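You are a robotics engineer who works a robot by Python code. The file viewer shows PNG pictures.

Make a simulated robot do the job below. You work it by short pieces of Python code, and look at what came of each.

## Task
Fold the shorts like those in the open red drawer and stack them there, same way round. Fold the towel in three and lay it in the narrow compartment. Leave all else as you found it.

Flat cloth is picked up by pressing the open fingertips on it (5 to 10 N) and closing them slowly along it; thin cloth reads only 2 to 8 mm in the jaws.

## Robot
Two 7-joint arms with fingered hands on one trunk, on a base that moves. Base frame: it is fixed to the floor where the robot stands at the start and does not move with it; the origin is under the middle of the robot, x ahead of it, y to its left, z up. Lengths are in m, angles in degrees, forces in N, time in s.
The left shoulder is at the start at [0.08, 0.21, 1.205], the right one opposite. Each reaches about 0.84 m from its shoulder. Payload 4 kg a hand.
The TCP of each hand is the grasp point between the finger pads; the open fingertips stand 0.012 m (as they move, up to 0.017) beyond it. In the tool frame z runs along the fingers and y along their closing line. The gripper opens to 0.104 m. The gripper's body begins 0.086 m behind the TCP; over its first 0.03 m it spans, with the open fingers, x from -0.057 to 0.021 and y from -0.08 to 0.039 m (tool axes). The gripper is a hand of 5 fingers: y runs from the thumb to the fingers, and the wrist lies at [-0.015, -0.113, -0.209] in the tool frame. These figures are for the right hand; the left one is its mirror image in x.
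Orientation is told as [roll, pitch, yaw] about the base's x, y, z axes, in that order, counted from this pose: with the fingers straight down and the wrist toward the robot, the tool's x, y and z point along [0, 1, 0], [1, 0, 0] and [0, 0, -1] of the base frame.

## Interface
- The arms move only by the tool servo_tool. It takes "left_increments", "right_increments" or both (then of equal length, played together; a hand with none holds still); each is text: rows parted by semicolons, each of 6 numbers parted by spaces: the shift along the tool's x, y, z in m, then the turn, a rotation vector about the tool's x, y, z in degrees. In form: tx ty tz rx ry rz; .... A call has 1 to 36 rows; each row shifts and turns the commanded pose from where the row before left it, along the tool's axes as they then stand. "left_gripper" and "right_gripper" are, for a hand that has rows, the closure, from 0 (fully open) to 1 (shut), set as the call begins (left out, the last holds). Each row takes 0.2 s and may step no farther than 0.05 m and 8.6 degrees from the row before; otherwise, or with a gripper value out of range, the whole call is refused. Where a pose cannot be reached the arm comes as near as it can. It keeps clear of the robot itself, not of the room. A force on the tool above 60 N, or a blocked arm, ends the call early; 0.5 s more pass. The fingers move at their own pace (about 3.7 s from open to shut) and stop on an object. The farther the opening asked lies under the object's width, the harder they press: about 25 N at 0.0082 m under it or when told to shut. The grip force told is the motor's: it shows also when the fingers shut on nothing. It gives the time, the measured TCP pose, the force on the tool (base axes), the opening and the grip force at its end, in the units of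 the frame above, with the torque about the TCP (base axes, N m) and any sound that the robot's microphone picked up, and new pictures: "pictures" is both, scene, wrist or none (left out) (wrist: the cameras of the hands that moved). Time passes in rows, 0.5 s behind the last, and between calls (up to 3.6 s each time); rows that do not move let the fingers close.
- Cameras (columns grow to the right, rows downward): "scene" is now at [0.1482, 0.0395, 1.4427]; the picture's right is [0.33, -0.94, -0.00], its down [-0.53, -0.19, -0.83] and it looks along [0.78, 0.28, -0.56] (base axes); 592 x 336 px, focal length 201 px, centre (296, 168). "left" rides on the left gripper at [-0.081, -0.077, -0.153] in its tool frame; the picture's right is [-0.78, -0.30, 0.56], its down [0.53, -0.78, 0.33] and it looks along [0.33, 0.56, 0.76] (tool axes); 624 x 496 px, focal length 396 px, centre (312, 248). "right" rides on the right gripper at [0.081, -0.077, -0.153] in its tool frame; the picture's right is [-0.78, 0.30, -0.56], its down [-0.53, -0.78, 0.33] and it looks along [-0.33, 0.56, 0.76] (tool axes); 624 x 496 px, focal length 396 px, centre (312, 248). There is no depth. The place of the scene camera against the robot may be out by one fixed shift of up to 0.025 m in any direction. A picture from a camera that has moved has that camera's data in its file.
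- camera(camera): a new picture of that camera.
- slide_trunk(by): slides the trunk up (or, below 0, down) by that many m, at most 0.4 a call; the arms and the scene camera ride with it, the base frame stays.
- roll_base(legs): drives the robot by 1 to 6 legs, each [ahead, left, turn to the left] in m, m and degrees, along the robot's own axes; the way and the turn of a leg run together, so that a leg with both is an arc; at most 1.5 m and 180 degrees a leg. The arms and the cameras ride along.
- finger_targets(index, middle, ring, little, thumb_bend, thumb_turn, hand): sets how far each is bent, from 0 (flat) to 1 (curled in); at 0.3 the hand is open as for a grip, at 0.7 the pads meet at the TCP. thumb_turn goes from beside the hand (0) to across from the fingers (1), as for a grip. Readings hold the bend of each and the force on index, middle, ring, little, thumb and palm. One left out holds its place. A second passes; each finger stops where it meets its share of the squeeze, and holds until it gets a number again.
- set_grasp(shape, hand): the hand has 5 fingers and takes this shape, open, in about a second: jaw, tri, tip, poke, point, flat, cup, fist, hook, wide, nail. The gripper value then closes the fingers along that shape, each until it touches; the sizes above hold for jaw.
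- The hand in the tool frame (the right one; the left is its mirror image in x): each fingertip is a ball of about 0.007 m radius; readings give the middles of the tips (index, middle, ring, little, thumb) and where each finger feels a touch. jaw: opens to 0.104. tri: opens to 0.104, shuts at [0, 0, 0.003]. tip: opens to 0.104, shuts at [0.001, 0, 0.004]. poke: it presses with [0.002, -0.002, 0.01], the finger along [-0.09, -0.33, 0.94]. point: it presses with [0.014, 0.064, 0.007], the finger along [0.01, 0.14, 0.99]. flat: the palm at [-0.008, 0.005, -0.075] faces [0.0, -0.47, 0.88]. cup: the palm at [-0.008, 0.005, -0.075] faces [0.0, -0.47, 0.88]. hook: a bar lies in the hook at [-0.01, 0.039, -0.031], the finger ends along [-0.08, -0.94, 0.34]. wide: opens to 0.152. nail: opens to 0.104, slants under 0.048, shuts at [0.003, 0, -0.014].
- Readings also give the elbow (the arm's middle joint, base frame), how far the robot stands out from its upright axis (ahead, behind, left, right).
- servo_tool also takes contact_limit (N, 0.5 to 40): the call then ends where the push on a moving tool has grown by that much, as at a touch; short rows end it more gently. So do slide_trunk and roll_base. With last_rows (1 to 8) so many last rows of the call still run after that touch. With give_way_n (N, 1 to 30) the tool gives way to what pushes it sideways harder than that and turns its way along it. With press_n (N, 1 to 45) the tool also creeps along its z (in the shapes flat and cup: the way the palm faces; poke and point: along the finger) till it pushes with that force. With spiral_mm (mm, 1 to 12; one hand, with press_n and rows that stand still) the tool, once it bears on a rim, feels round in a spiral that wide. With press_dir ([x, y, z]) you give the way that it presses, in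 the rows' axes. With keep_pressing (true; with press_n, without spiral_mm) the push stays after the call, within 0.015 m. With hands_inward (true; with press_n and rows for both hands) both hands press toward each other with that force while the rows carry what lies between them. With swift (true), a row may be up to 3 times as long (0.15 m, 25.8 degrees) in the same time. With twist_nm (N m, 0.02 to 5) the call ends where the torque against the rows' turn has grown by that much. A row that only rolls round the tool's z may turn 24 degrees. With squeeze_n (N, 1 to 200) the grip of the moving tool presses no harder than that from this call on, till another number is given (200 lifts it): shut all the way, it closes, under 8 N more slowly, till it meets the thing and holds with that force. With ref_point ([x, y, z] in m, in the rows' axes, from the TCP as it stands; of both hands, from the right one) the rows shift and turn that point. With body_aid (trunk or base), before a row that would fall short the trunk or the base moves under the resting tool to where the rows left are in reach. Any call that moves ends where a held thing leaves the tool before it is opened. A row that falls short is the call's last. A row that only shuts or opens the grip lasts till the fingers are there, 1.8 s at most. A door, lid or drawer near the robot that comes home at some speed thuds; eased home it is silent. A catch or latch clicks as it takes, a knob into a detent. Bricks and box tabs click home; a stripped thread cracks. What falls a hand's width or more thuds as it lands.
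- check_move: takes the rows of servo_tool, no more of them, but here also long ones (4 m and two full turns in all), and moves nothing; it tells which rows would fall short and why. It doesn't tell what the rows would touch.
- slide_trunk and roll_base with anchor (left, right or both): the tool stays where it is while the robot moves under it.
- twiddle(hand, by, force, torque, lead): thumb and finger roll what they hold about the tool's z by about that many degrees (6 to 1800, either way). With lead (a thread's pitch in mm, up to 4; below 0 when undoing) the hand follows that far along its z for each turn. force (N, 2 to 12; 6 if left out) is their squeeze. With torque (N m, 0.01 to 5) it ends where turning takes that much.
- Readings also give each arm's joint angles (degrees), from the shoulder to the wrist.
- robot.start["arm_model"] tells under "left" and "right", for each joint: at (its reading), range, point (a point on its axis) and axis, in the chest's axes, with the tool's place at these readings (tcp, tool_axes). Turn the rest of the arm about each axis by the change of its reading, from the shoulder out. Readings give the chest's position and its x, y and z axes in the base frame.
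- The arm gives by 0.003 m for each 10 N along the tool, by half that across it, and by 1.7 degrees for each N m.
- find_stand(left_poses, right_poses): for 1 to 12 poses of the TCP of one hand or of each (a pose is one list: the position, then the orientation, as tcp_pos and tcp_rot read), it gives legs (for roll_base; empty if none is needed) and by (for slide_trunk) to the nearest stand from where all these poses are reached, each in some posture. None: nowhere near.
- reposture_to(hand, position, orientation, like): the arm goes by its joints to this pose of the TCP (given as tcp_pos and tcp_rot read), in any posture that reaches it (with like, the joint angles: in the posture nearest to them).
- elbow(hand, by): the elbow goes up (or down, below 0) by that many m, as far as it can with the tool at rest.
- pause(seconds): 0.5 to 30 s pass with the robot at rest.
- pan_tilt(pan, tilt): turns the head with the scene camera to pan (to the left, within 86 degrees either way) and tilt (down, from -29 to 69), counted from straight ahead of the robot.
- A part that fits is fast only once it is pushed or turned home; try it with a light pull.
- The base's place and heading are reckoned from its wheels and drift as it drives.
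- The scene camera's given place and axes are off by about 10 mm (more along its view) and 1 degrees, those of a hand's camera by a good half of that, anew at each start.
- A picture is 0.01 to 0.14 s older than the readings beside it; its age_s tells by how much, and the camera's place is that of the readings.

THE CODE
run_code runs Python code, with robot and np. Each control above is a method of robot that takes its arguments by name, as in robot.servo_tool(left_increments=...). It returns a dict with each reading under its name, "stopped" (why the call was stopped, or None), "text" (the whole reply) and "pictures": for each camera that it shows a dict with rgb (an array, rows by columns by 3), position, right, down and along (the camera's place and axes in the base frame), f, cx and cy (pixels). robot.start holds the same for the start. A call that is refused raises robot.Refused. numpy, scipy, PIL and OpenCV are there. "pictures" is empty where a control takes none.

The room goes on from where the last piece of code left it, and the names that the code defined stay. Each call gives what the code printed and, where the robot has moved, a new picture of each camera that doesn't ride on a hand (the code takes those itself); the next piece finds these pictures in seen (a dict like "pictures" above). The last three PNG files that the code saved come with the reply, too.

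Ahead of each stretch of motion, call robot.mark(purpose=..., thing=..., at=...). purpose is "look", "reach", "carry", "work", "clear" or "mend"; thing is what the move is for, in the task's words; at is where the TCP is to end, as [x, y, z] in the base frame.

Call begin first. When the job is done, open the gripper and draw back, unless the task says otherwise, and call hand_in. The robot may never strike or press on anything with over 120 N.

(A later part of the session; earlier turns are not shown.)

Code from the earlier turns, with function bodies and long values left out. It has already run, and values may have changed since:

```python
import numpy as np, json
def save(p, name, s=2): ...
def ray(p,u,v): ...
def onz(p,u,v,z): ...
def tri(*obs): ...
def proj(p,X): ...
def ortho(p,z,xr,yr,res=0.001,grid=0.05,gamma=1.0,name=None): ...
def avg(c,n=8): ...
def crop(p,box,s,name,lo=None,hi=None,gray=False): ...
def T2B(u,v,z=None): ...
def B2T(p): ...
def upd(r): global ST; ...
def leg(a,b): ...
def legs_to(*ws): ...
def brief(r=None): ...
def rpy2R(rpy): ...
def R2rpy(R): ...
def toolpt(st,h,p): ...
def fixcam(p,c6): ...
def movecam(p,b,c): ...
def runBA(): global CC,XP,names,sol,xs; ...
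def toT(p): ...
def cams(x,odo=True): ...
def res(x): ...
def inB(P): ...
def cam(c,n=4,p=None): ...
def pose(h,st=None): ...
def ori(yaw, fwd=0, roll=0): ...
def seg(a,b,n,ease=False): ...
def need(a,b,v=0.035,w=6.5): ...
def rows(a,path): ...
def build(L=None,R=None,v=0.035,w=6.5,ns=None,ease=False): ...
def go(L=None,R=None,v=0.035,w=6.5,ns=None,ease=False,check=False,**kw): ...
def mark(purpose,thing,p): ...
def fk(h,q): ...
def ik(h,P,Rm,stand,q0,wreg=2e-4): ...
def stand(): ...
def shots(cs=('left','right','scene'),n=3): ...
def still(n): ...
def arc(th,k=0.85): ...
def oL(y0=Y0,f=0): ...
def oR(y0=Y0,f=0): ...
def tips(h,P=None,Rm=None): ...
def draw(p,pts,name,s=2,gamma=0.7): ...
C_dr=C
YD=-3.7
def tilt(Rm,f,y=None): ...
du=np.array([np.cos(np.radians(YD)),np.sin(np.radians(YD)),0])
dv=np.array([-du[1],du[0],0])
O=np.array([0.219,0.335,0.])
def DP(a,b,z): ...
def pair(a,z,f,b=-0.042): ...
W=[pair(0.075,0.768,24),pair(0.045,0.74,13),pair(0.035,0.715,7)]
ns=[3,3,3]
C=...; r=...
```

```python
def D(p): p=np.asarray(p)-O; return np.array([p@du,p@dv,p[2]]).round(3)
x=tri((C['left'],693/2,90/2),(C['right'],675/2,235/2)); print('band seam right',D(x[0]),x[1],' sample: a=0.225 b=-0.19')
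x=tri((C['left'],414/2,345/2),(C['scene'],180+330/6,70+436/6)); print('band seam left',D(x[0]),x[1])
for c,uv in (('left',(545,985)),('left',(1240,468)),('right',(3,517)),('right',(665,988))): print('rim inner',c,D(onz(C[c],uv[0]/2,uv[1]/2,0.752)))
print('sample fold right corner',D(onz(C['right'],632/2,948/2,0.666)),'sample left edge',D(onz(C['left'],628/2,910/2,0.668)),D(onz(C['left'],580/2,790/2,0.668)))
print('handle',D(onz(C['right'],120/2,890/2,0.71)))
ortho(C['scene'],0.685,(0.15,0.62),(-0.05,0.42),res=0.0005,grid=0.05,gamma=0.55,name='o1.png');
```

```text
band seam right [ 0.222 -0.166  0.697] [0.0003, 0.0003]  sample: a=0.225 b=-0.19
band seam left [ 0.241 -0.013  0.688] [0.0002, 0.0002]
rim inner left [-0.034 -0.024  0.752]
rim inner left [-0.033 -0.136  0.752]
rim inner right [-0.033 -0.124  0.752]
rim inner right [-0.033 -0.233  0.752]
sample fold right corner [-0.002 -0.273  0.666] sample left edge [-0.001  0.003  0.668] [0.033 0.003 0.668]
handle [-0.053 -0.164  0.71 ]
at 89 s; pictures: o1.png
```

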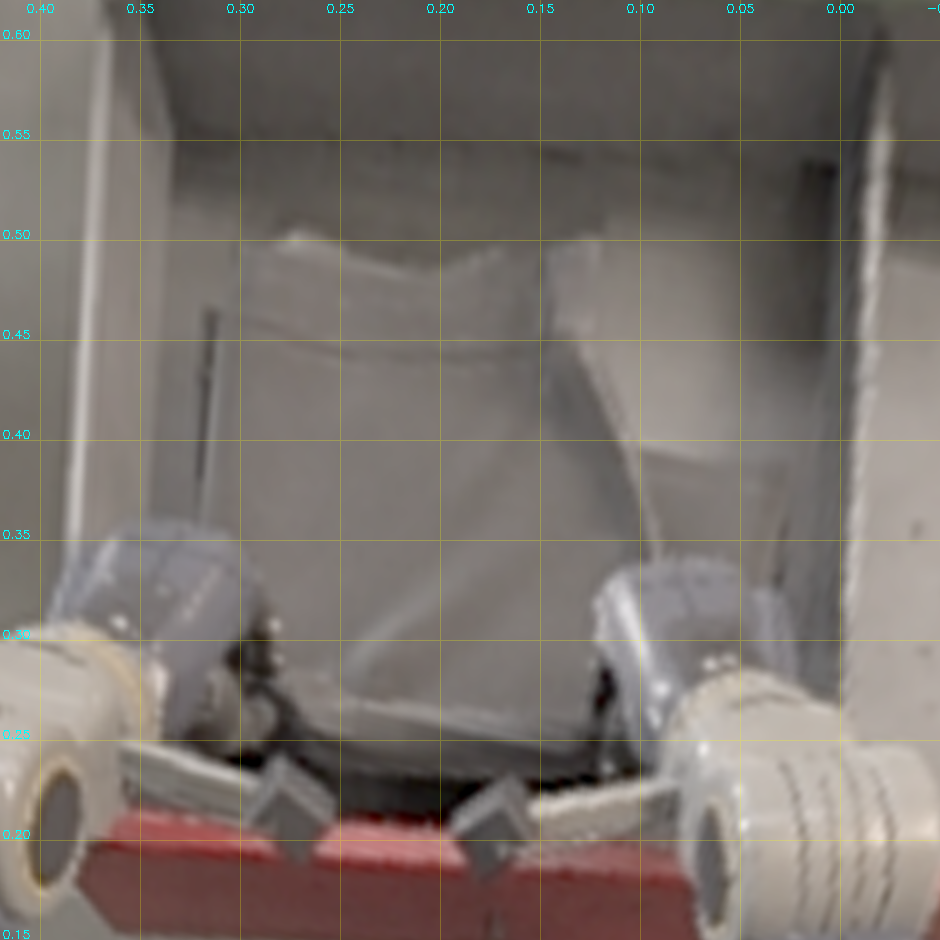

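```python
l=(DP(0.028,-0.038,0.703),tilt(oL(YD),2)); rr=(DP(0.032,-0.215,0.703),tilt(oR(YD),2))
mark('carry','shorts',rr[0])
r=go([l],[rr],ns=[2])
mark('clear','shorts',rr[0]+[0,0,0.06])
l2=(DP(0.033,-0.038,0.706),l[1]); r2=(DP(0.036,-0.215,0.706),rr[1])
l3=(DP(0.035,-0.038,0.775),l[1]); r3=(DP(0.036,-0.215,0.775),rr[1])
r=go([l2,l3],[r2,r3],ns=[7,5],left_gripper=0.55,right_gripper=0.55)
C=shots()
crop(C['scene'],(180,70,380,230),6,'o3.png',5,130)
```

```text
t 89.9 stopped None base [-0.0824, 0.2729, -25.2] T [-0.177  0.224] chest z 1.1596 out [0.47, 0.27, 0.29, 0.3]
  left T [0.2451 0.2939 0.7053] rot [-6.0, -2.4, -35.2] F [1.3, -2.9, 3.0] open 0.001 gf 24.9 ff [0.0, 0.1, 0.1, 0.0, 0.0, 0.0] q [-11.4, -10.7, -1.5, 104.3, 3.2, -53.9, 4.0] elb [-0.15   0.445  0.869]
  right T [0.2373 0.1182 0.7039] rot [5.7, -2.2, -14.9] F [2.6, 1.9, 0.2] open 0.0014 gf 25.4 ff [0.1, 0.0, 0.0, 0.0, 0.0, 0.1] q [23.3, -10.5, -36.5, 102.2, -2.2, -54.2, 2.5] elb [-0.175  0.028  0.868]
t 93.8 stopped None base [-0.0824, 0.2729, -25.2] T [-0.177  0.224] chest z 1.1595 out [0.49, 0.27, 0.29, 0.29]
  left T [0.2514 0.2959 0.7725] rot [-5.4, -1.6, -34.9] F [-0.2, 1.1, -2.2] open 0.0469 gf 0.1 ff [0.1, 0.0, 0.0, 0.0, 0.1, 0.0] q [-11.2, -5.3, -1.7, 113.7, 2.2, -69.5, 5.1] elb [-0.124  0.438  0.863]
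  right T [0.2419 0.1176 0.7735] rot [5.7, -2.0, -15.4] F [-0.3, 1.6, 1.1] open 0.0479 gf 0.1 ff [0.1, 0.0, 0.1, 0.0, 0.1, 0.1] q [21.8, -4.4, -39.0, 112.1, -2.3, -69.2, 8.0] elb [-0.147  0.011  0.862]
at 94 s; pictures: scene, o1.png, o2.png, o3.png
```

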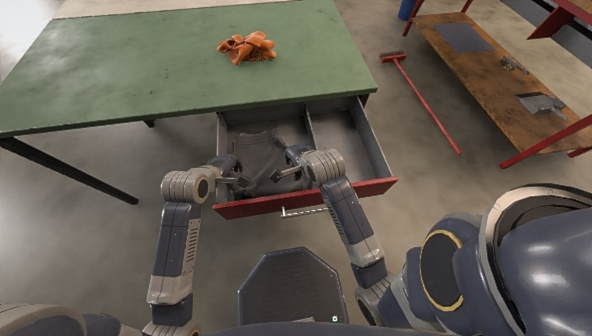

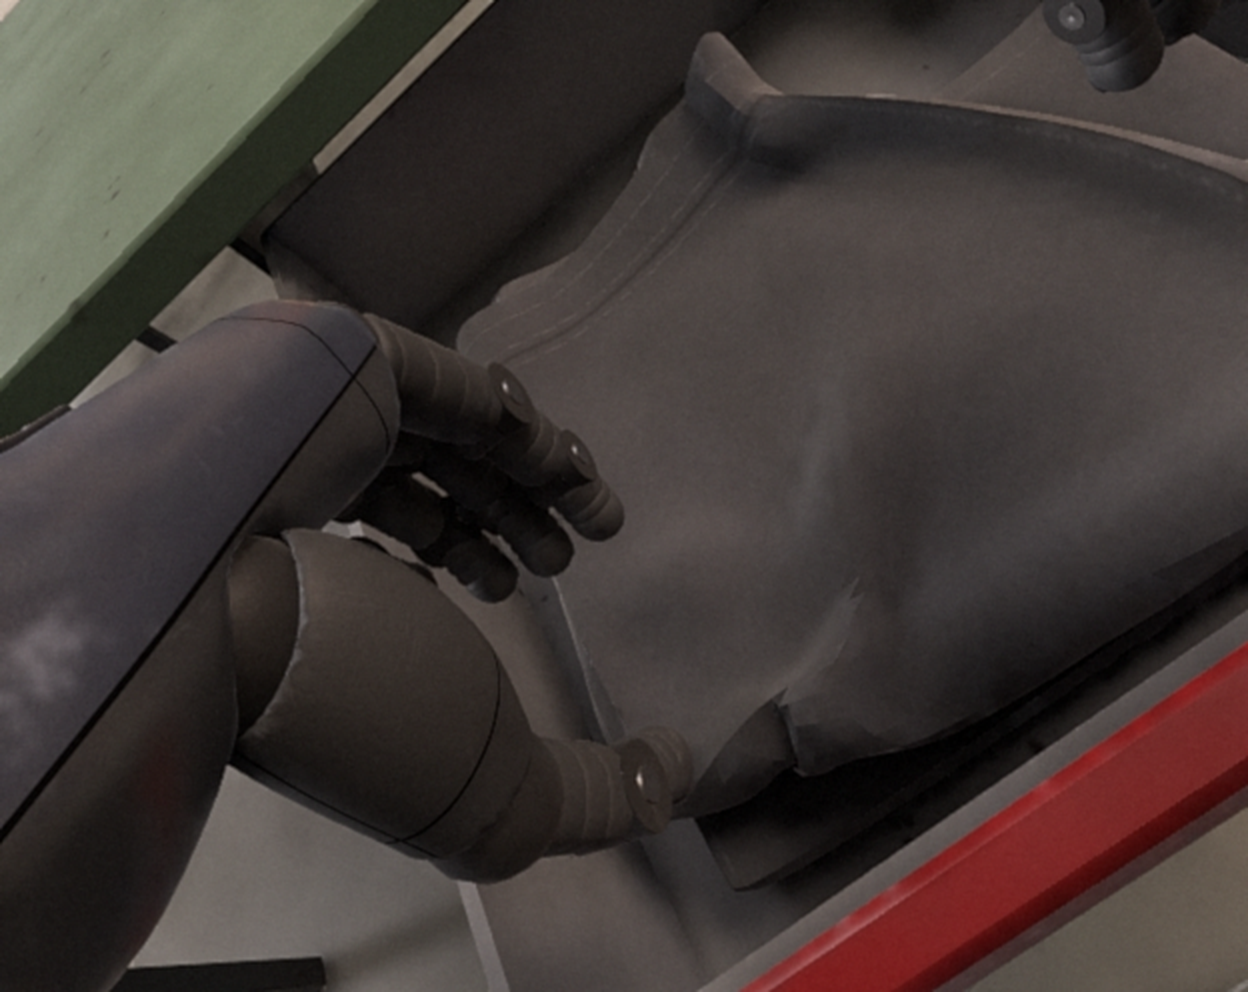

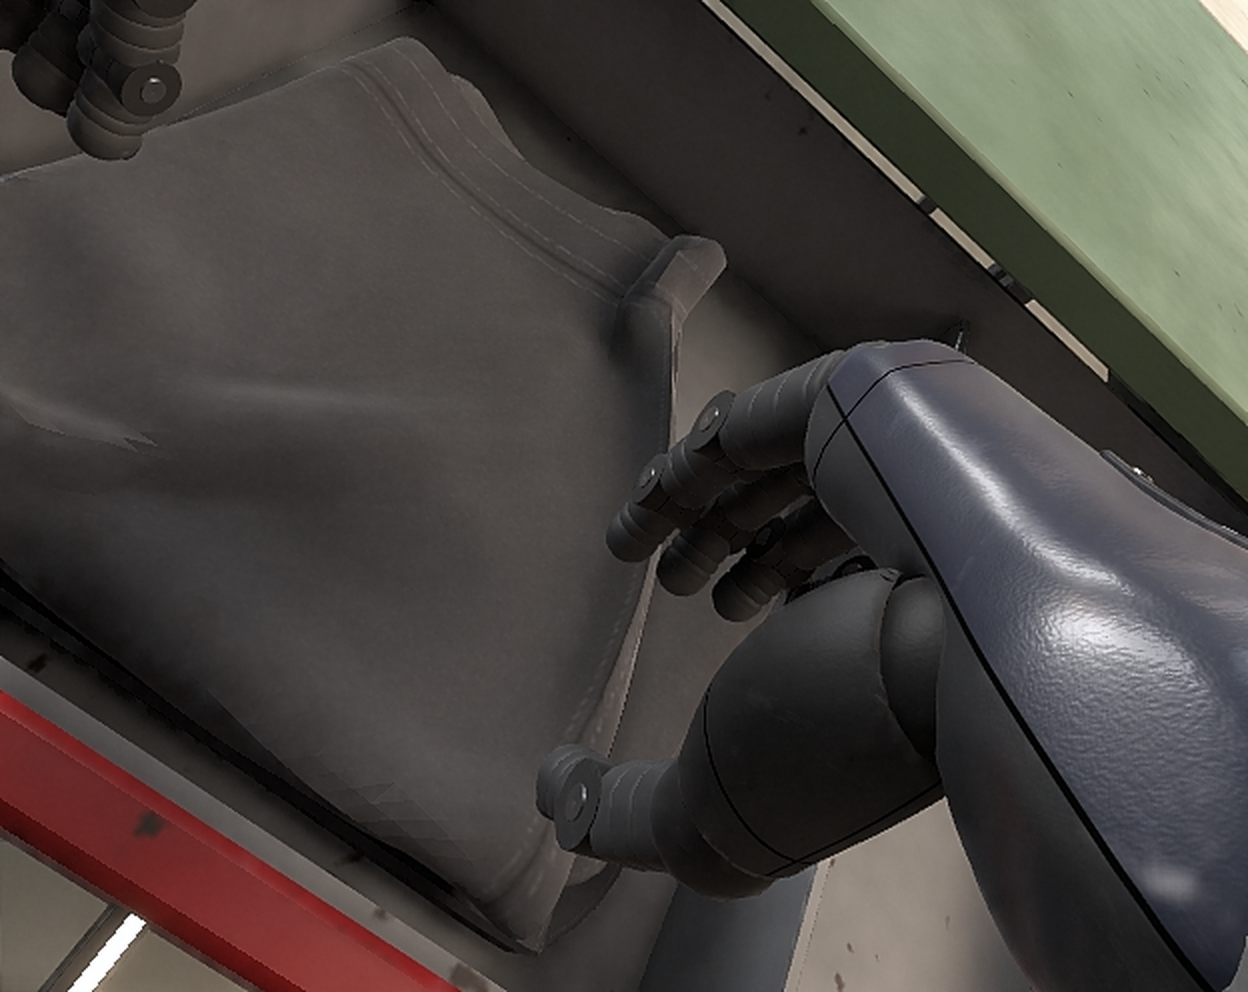

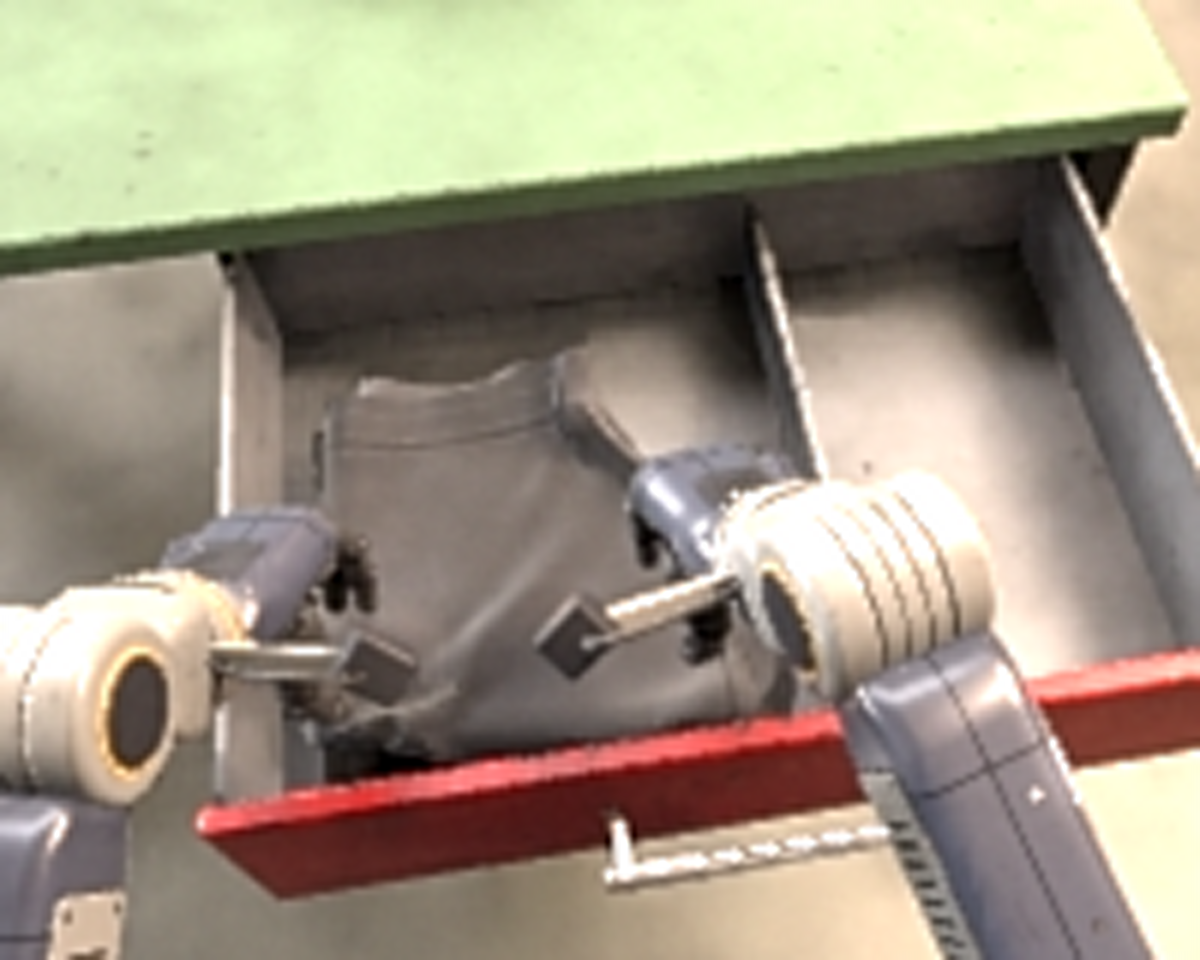

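```python
C_rel=C
crop(C_dr['left'],(215,50,395,195),7,'o1.png',0,230)
crop(C_dr['right'],(220,30,370,195),7,'o2.png',0,230)
print('top corner',tri((C_dr['left'],667/2,203/2),(C_dr['right'],632/2,280/2)))
print('top 2',tri((C_dr['left'],657/2,122/2),(C_dr['right'],706/2,263/2)))
print('far left',tri((C_dr['left'],455/2,289/2),(C_dr['right'],531/2,82/2)))
print('near',tri((C_dr['left'],600/2,362/2),(C_dr['right'],478/2,248/2)))
print('right',tri((C_dr['left'],758/2,195/2),(C_dr['right'],657/2,372/2)))
```

```text
top corner (array([0.775 , 0.135 , 0.8677]), [0.0012, 0.0012])
top 2 (array([0.8322, 0.0979, 0.8769]), [0.0004, 0.0004])
far left (array([0.9469, 0.2977, 0.8165]), [0.0006, 0.0006])
near (array([0.8051, 0.2453, 0.7676]), [0.0004, 0.0004])
right (array([0.7767, 0.0756, 0.8106]), [0.0007, 0.0007])
at 94 s; pictures: o1.png, o2.png
```

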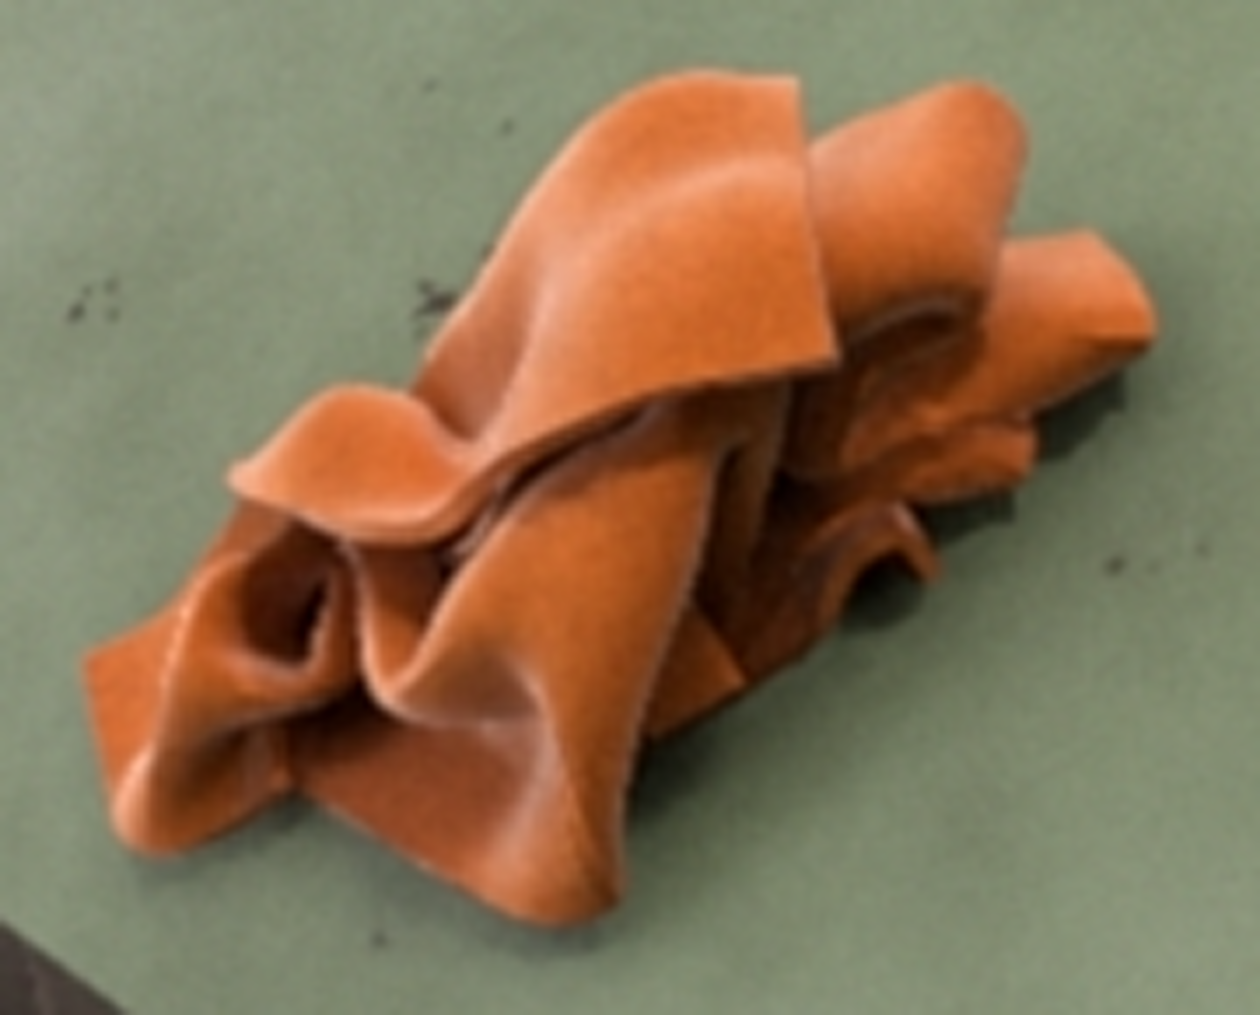

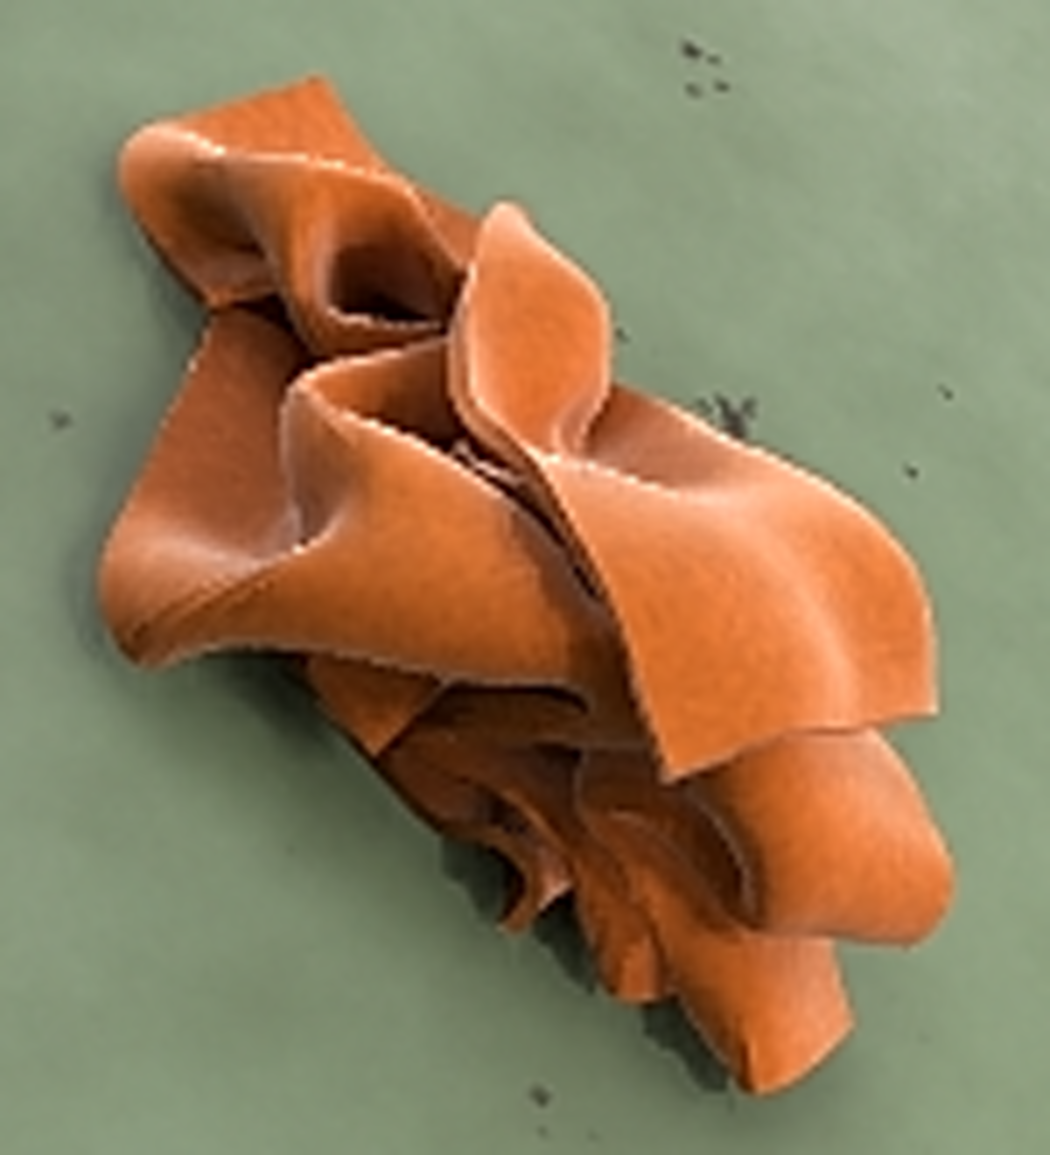

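```python
def RP(a,l,z,s=None):
    s=s or stand(); t=np.radians(s[2]); return np.array([s[0]+a*np.cos(t)-l*np.sin(t),s[1]+a*np.sin(t)+l*np.cos(t),z])
hd=stand()[2]
Lw=[(pose('left')[0]+[0.005,0,0.05],pose('left')[1]),(RP(0.52,0.17,0.99),ori(hd-5,10))]
Rw=[(pose('right')[0]+[0.005,0,0.05],pose('right')[1]),(RP(0.46,-0.22,0.99),ori(hd+25,15))]
r=go(Lw,Rw,ns=[2,8],check=True)
mark('clear','shorts',Rw[-1][0])
r=go(Lw,Rw,ns=[2,8])
C=shots(n=8)
ortho(C['scene'],0.685,(0.15,0.62),(-0.05,0.42),res=0.0005,grid=0.05,gamma=0.55,name='o3.png');
```

```text
every row is in reach
left fingertips at the last pose, as now bent (base frame): [[0.485, 0.185, 0.991], [0.494, 0.199, 0.991], [0.501, 0.213, 0.995], [0.509, 0.227, 1.007], [0.434, 0.221, 0.981]]
right fingertips at the last pose, as now bent (base frame): [[0.272, -0.116, 0.994], [0.272, -0.133, 0.994], [0.271, -0.15, 0.997], [0.27, -0.165, 1.01], [0.211, -0.121, 0.979]]
t 96.9 stopped None base [-0.0824, 0.2729, -25.2] T [-0.177  0.224] chest z 1.1592 out [0.58, 0.27, 0.28, 0.37]
  left T [0.3539 0.36   0.9892] rot [-0.3, -10.0, -30.3] F [-0.1, 0.6, -1.3] open 0.0469 gf 0.0 ff [0.0, 0.0, 0.0, 0.1, 0.0, 0.1] q [-3.2, 35.8, 2.4, 115.2, 2.0, -104.0, -2.8] elb [0.079 0.404 0.904]
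  right T [ 0.269  -0.0251  0.9903] rot [0.1, -14.8, -0.3] F [0.1, -0.2, -0.6] open 0.0479 gf 0.2 ff [0.0, 0.0, 0.0, 0.1, 0.1, 0.0] q [39.3, 31.3, -21.4, 123.4, 43.2, -101.3, -12.3] elb [-0.01  -0.095  0.893]
at 97 s; pictures: scene, o1.png, o2.png, o3.png
```

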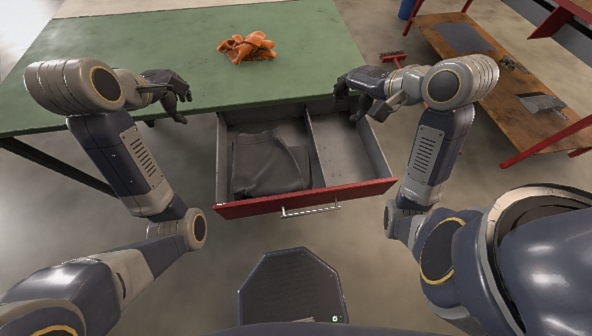

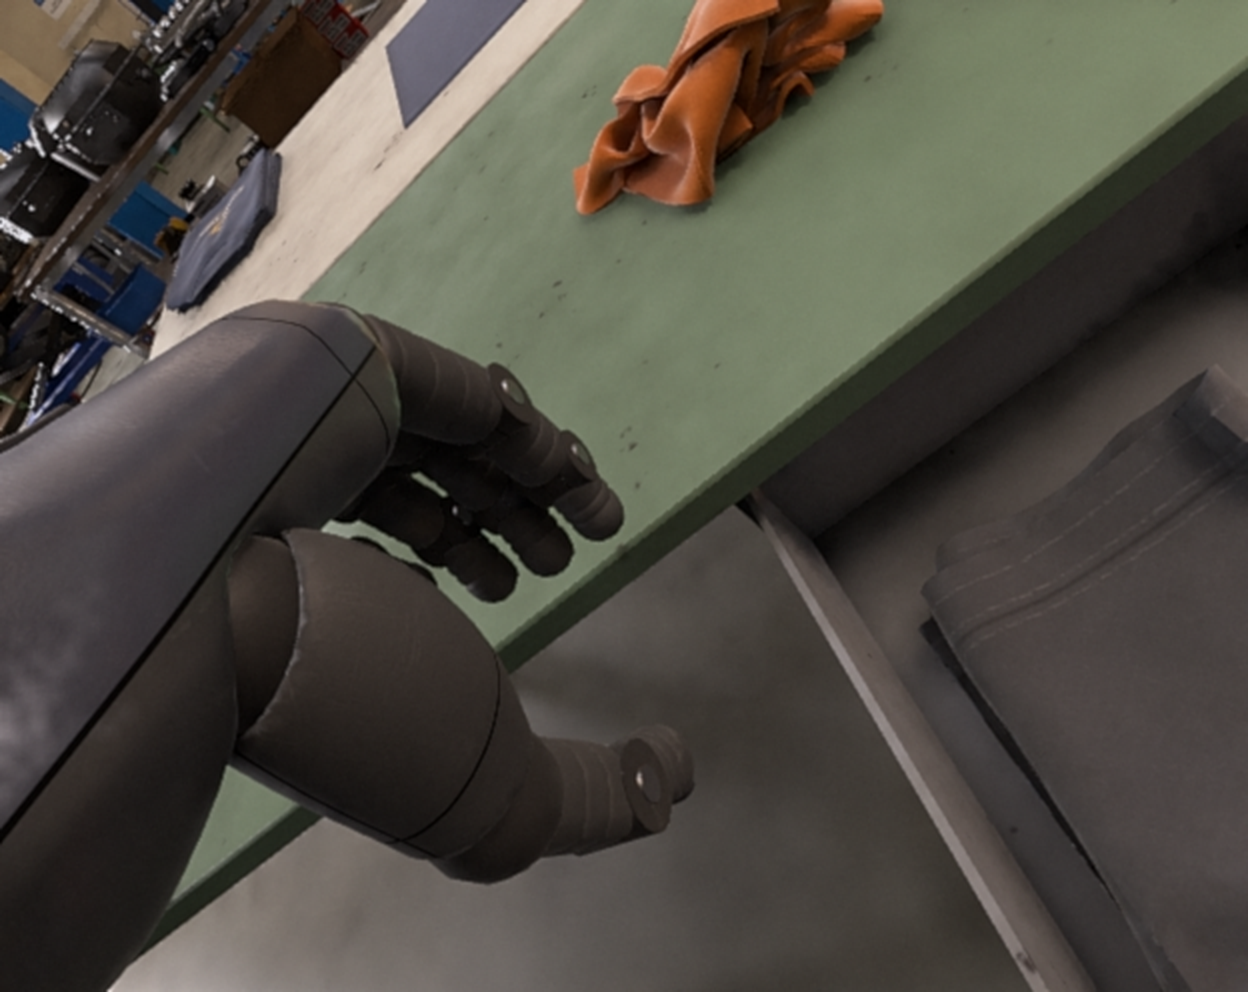

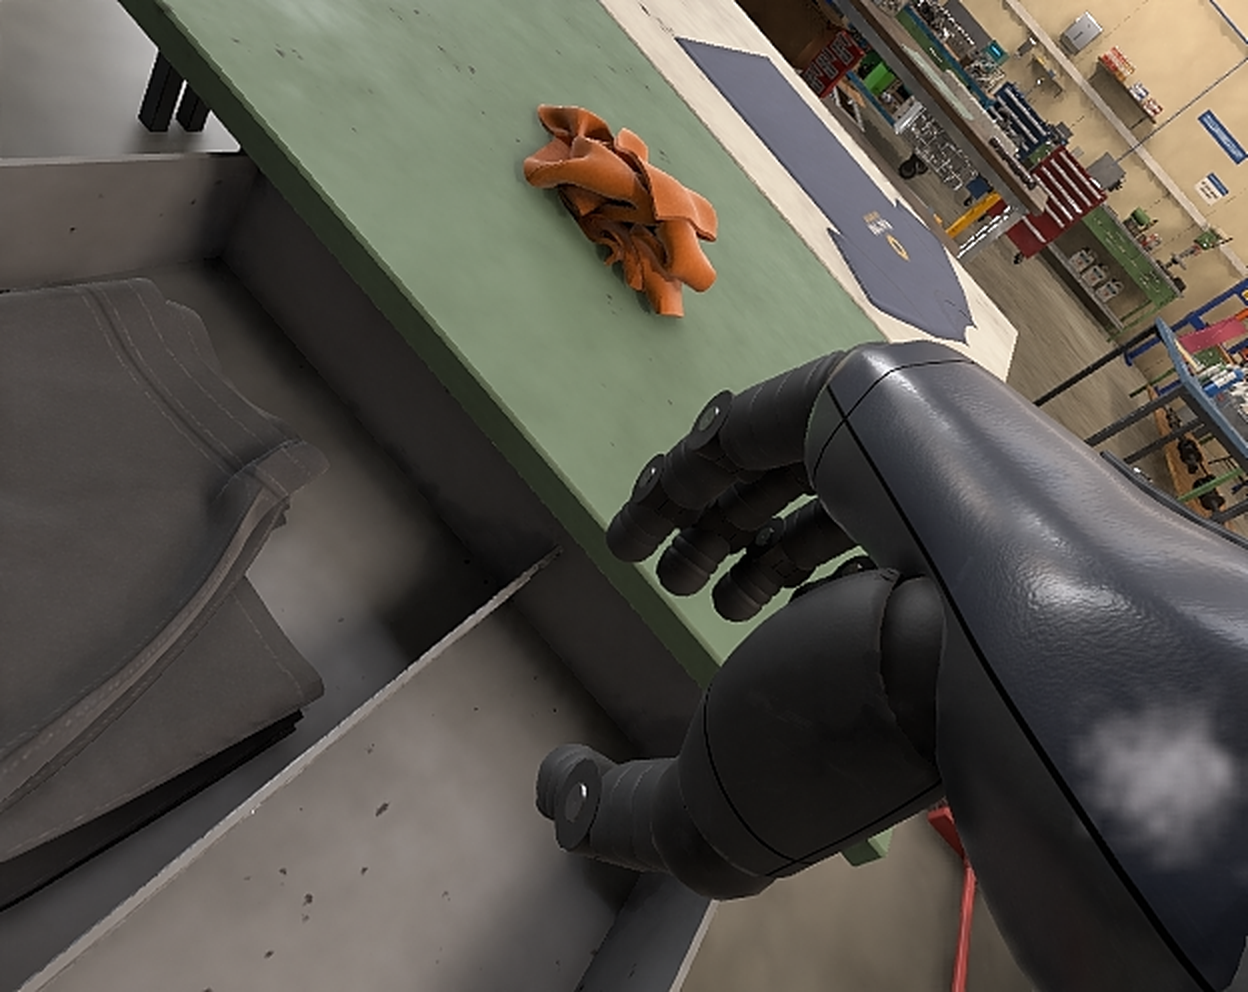

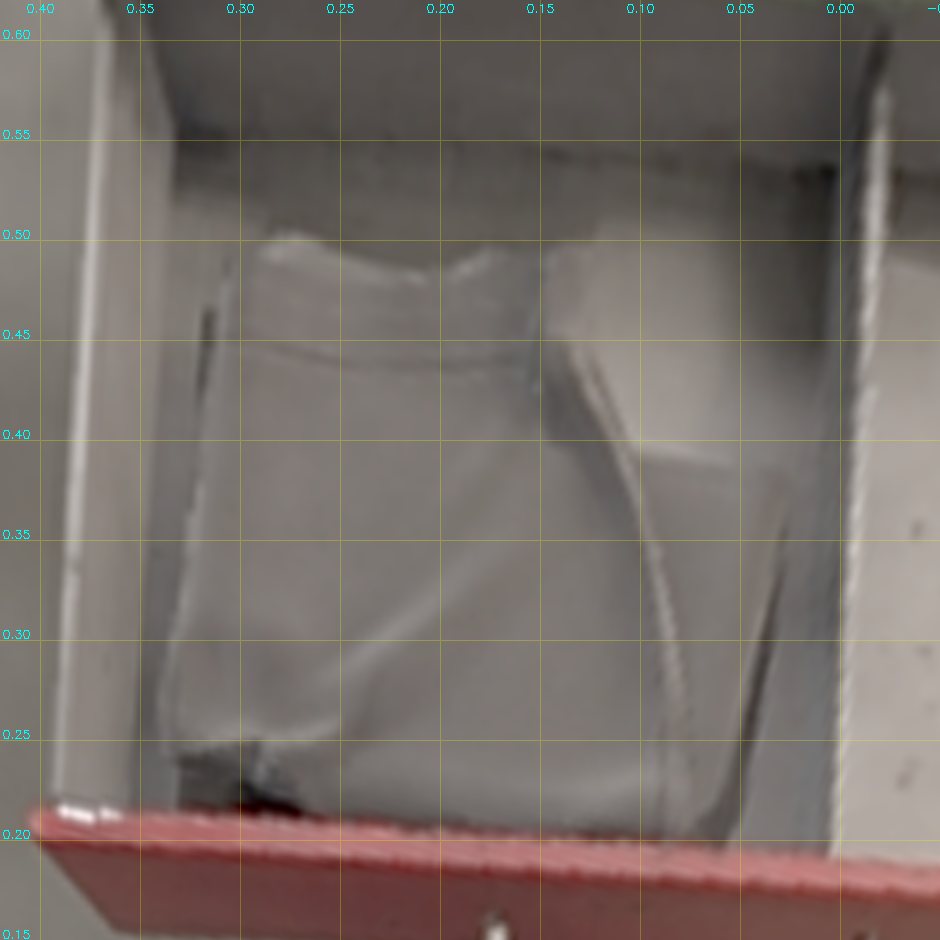

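```python
C_stack=C
lg=legs_to((-0.03,0.62,-20),(0.31,0.63,-40)); print(lg)
mark('reach','towel',(0.52,0.17,0.99))
r=upd(robot.roll_base(legs=lg)); brief()
C=shots(n=8)
```

```text
[[0.0624, 0.4194, -16.3], [0.2909, 0.1796, -20.0]]
t 101.8 stopped None base [0.5324, 0.4646, -62.1] T [0.325 0.627] chest z 1.1592 out [0.58, 0.27, 0.28, 0.37]
  left T [0.8278 0.4234 0.9888] rot [-0.3, -9.9, -67.1] F [1.1, -0.7, -0.6] open 0.0469 gf 0.1 ff [0.0, 0.0, 0.0, 0.0, 0.0, 0.0] q [-3.2, 35.8, 2.4, 115.2, 2.0, -104.0, -2.8] elb [0.634 0.623 0.904]
  right T [0.5293 0.1658 0.99  ] rot [0.1, -14.7, -37.1] F [-0.2, -0.4, 0.7] open 0.0479 gf 0.1 ff [0.0, 0.1, 0.0, 0.0, 0.0, 0.0] q [39.2, 31.3, -21.4, 123.3, 43.1, -101.3, -12.3] elb [0.263 0.277 0.893]
at 102 s; pictures: scene, o1.png, o2.png, o3.png
```

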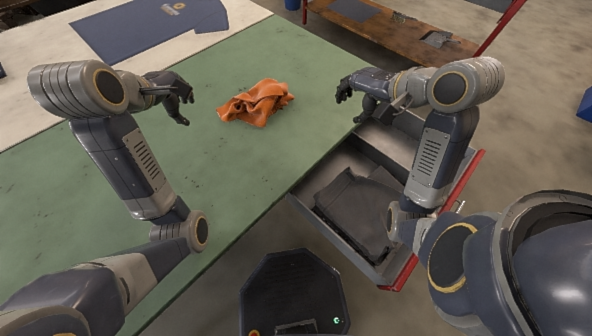

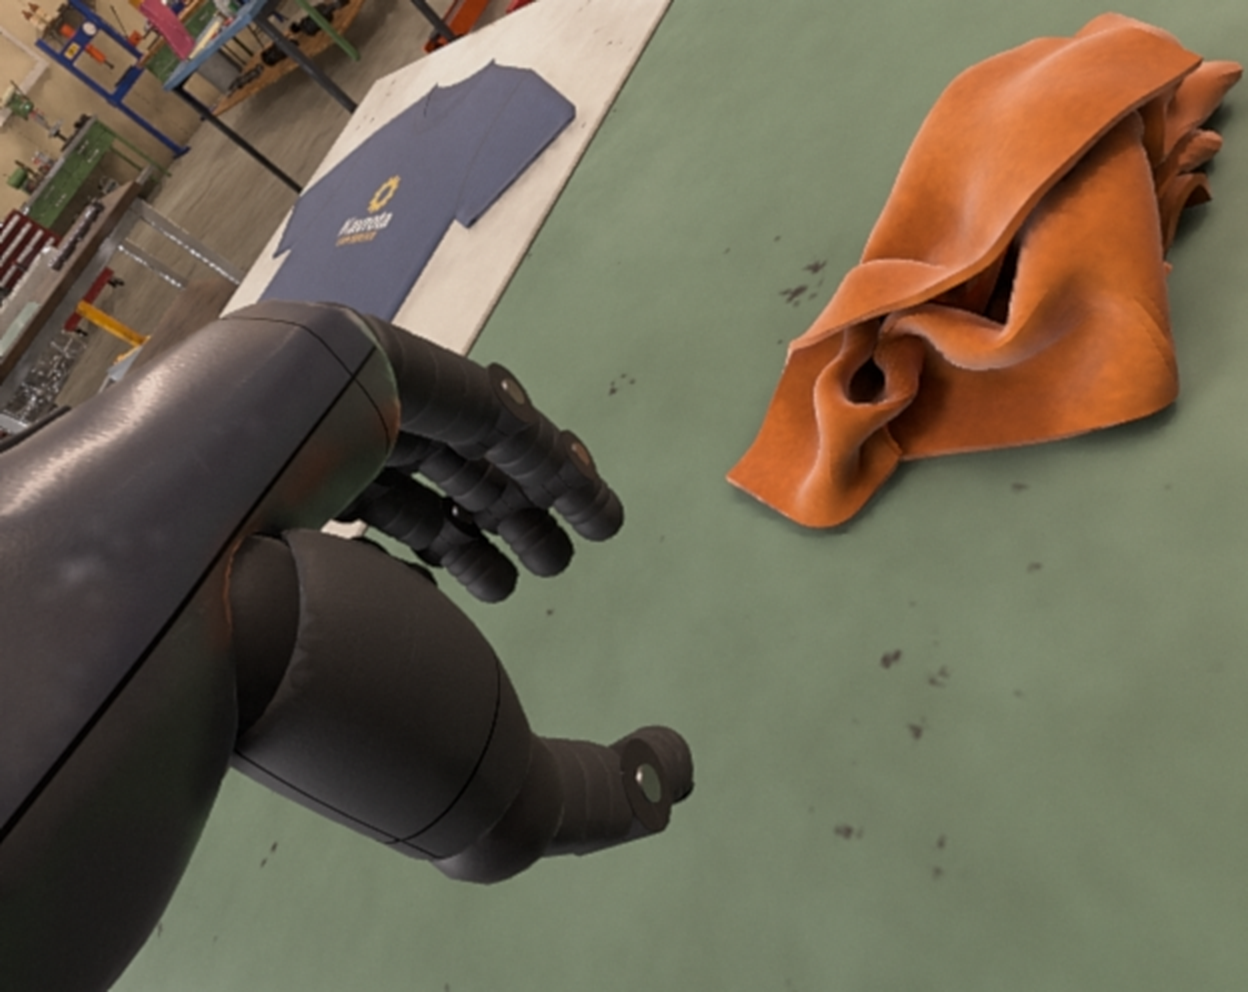

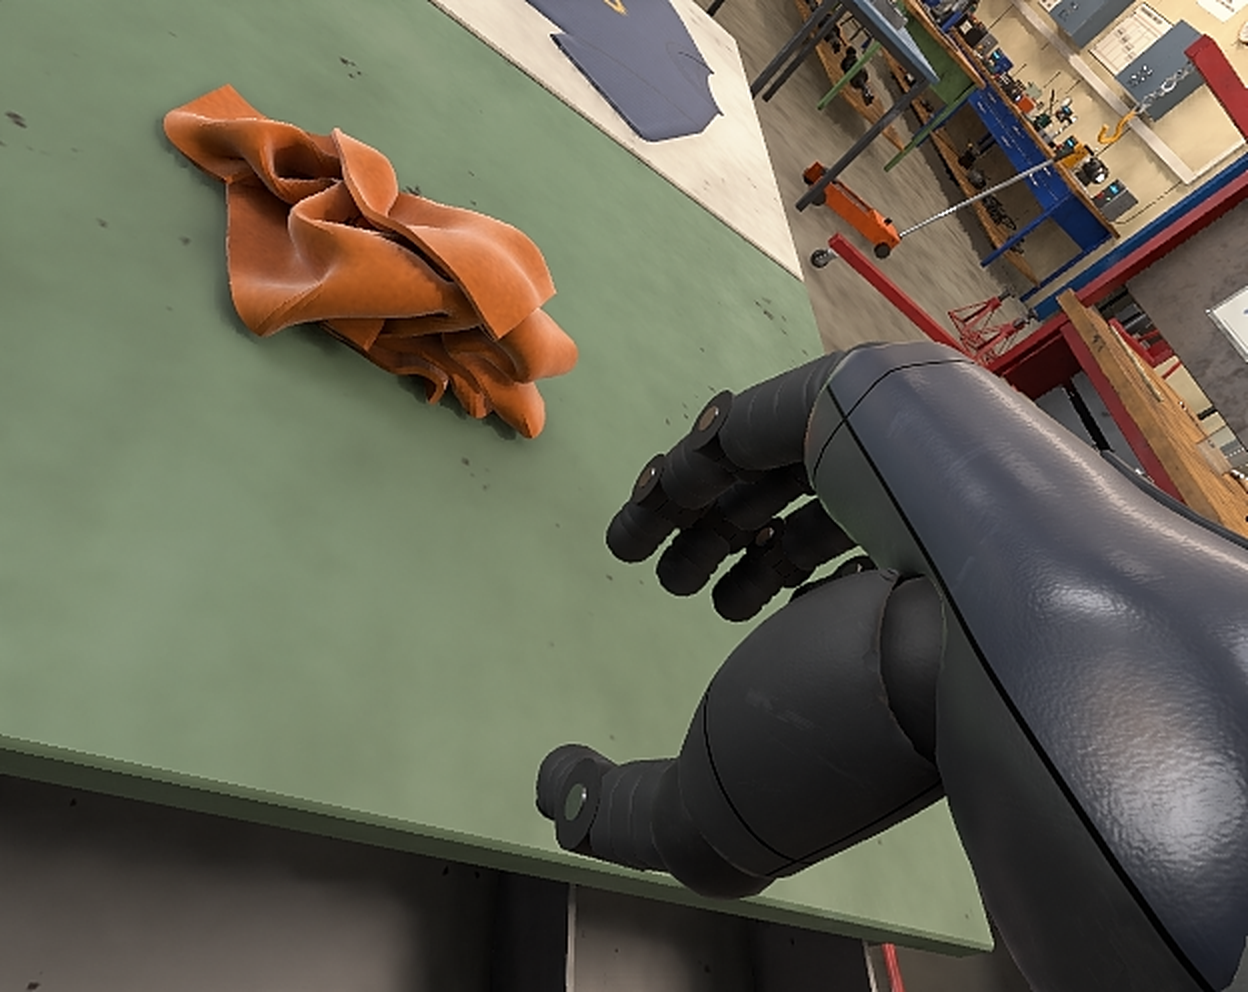

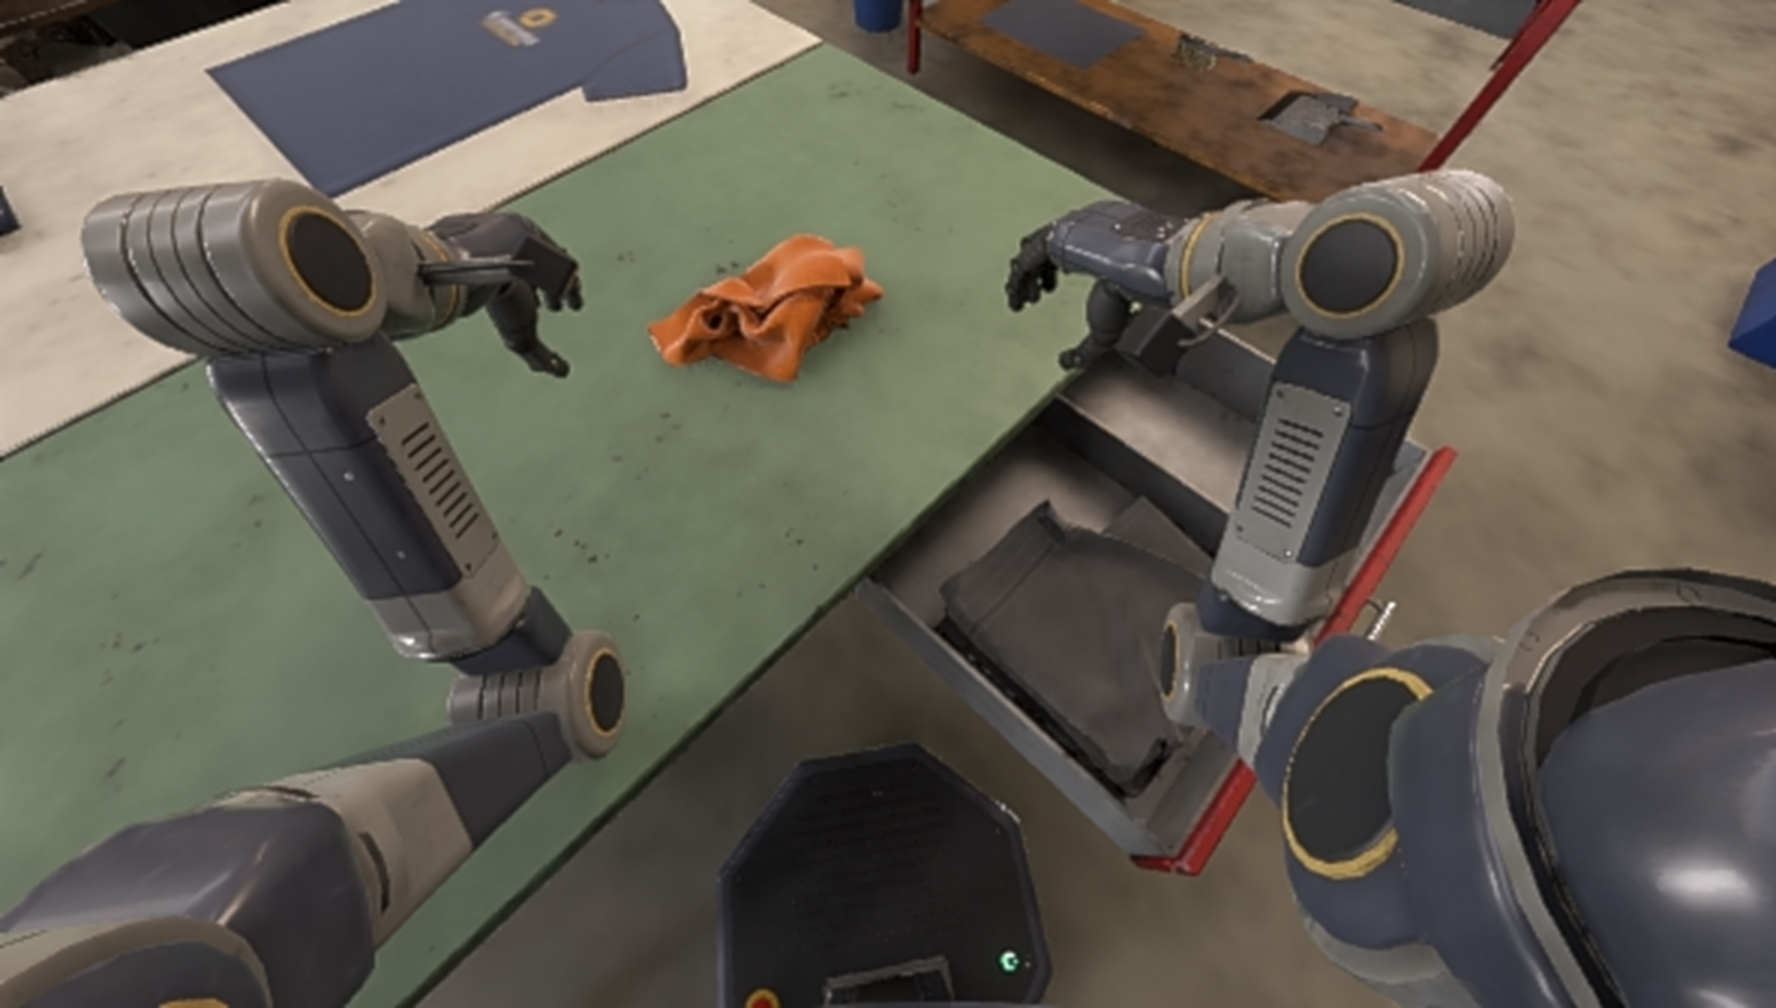

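```python
C_t=C
crop(C['left'],(350,0,624,280),4,'o1.png',0,230)
crop(C['right'],(70,30,300,230),5,'o2.png',0,230)
L_,R_=C['left'],C['right']
A_=tri((L_,1201/2,61/2),(R_,496/2,340/2)); print('A',A_)
B_=tri((L_,727/2,479/2),(R_,229/2,85/2)); print('B',B_)
K_=tri((L_,792/2,347/2),(R_,336/2,129/2)); print('knee',K_)
def curve3(c1,pts1,c2,pts2,s=2):
    pts2=np.array(pts2,float); t=np.linspace(0,len(pts2)-1,400); q=np.c_[np.interp(t,range(len(pts2)),pts2[:,0]),np.interp(t,range(len(pts2)),pts2[:,1])]
    out=[]
    for p in pts1:
        rs=[tri((c1,p[0]/s,p[1]/s),(c2,a/s,b/s)) for a,b in q]; i=int(np.argmin([x[1][0] for x in rs])); out.append(rs[i][0]); print(p,rs[i],q[i].round(0))
    return np.array(out)
E=curve3(L_,[(1150,95),(1090,145),(1030,200),(990,252),(940,283),(880,305),(830,328)],R_,[(496,340),(465,290),(430,252),(395,230),(368,212),(350,180),(340,150),(336,129)])
P_=np.r_[[A_[0]],E,[K_[0]],[B_[0]]]; print(np.linalg.norm(np.diff(P_,axis=0),axis=1).round(3),np.linalg.norm(np.diff(P_,axis=0),axis=1).sum())
print('B other edge',curve3(L_,[(770,505),(820,526),(860,510)],R_,[(229,85),(195,103),(168,114),(165,132),(190,160),(228,182)]))
```

```text
A (array([0.7761, 0.1365, 0.8681]), [0.0002, 0.0002])
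B (array([0.9695, 0.2993, 0.8043]), [0.0011, 0.0011])
knee (array([0.9337, 0.2375, 0.8374]), [0.0003, 0.0003])
(1150, 95) (array([0.7871, 0.1583, 0.8767]), [0.0, 0.0]) [469. 297.]
(1090, 145) (array([0.8025, 0.1787, 0.8773]), [0.0, 0.0]) [437. 259.]
(1030, 200) (array([0.8235, 0.1911, 0.8663]), [0.0, 0.0]) [409. 239.]
(990, 252) (array([0.8359, 0.2101, 0.86  ]), [0.0, 0.0]) [374. 216.]
(940, 283) (array([0.8633, 0.2092, 0.8424]), [0.0, 0.0]) [368. 212.]
(880, 305) (array([0.9119, 0.1927, 0.8094]), [0.0, 0.0]) [380. 220.]
(830, 328) (array([0.9635, 0.1799, 0.7749]), [0.0, 0.0]) [385. 223.]
[0.026 0.026 0.027 0.024 0.033 0.061 0.063 0.09  0.079] 0.4275137661367931
(770, 505) (array([0.9378, 0.3106, 0.8007]), [0.0, 0.0]) [193. 104.]
(820, 526) (array([0.9072, 0.3168, 0.7977]), [0.0, 0.0]) [166. 127.]
(860, 510) (array([0.8774, 0.314 , 0.8179]), [0.0, 0.0]) [166. 128.]
B other edge [[0.9378 0.3106 0.8007]
 [0.9072 0.3168 0.7977]
 [0.8774 0.314  0.8179]]
at 102 s; pictures: o1.png, o2.png
```

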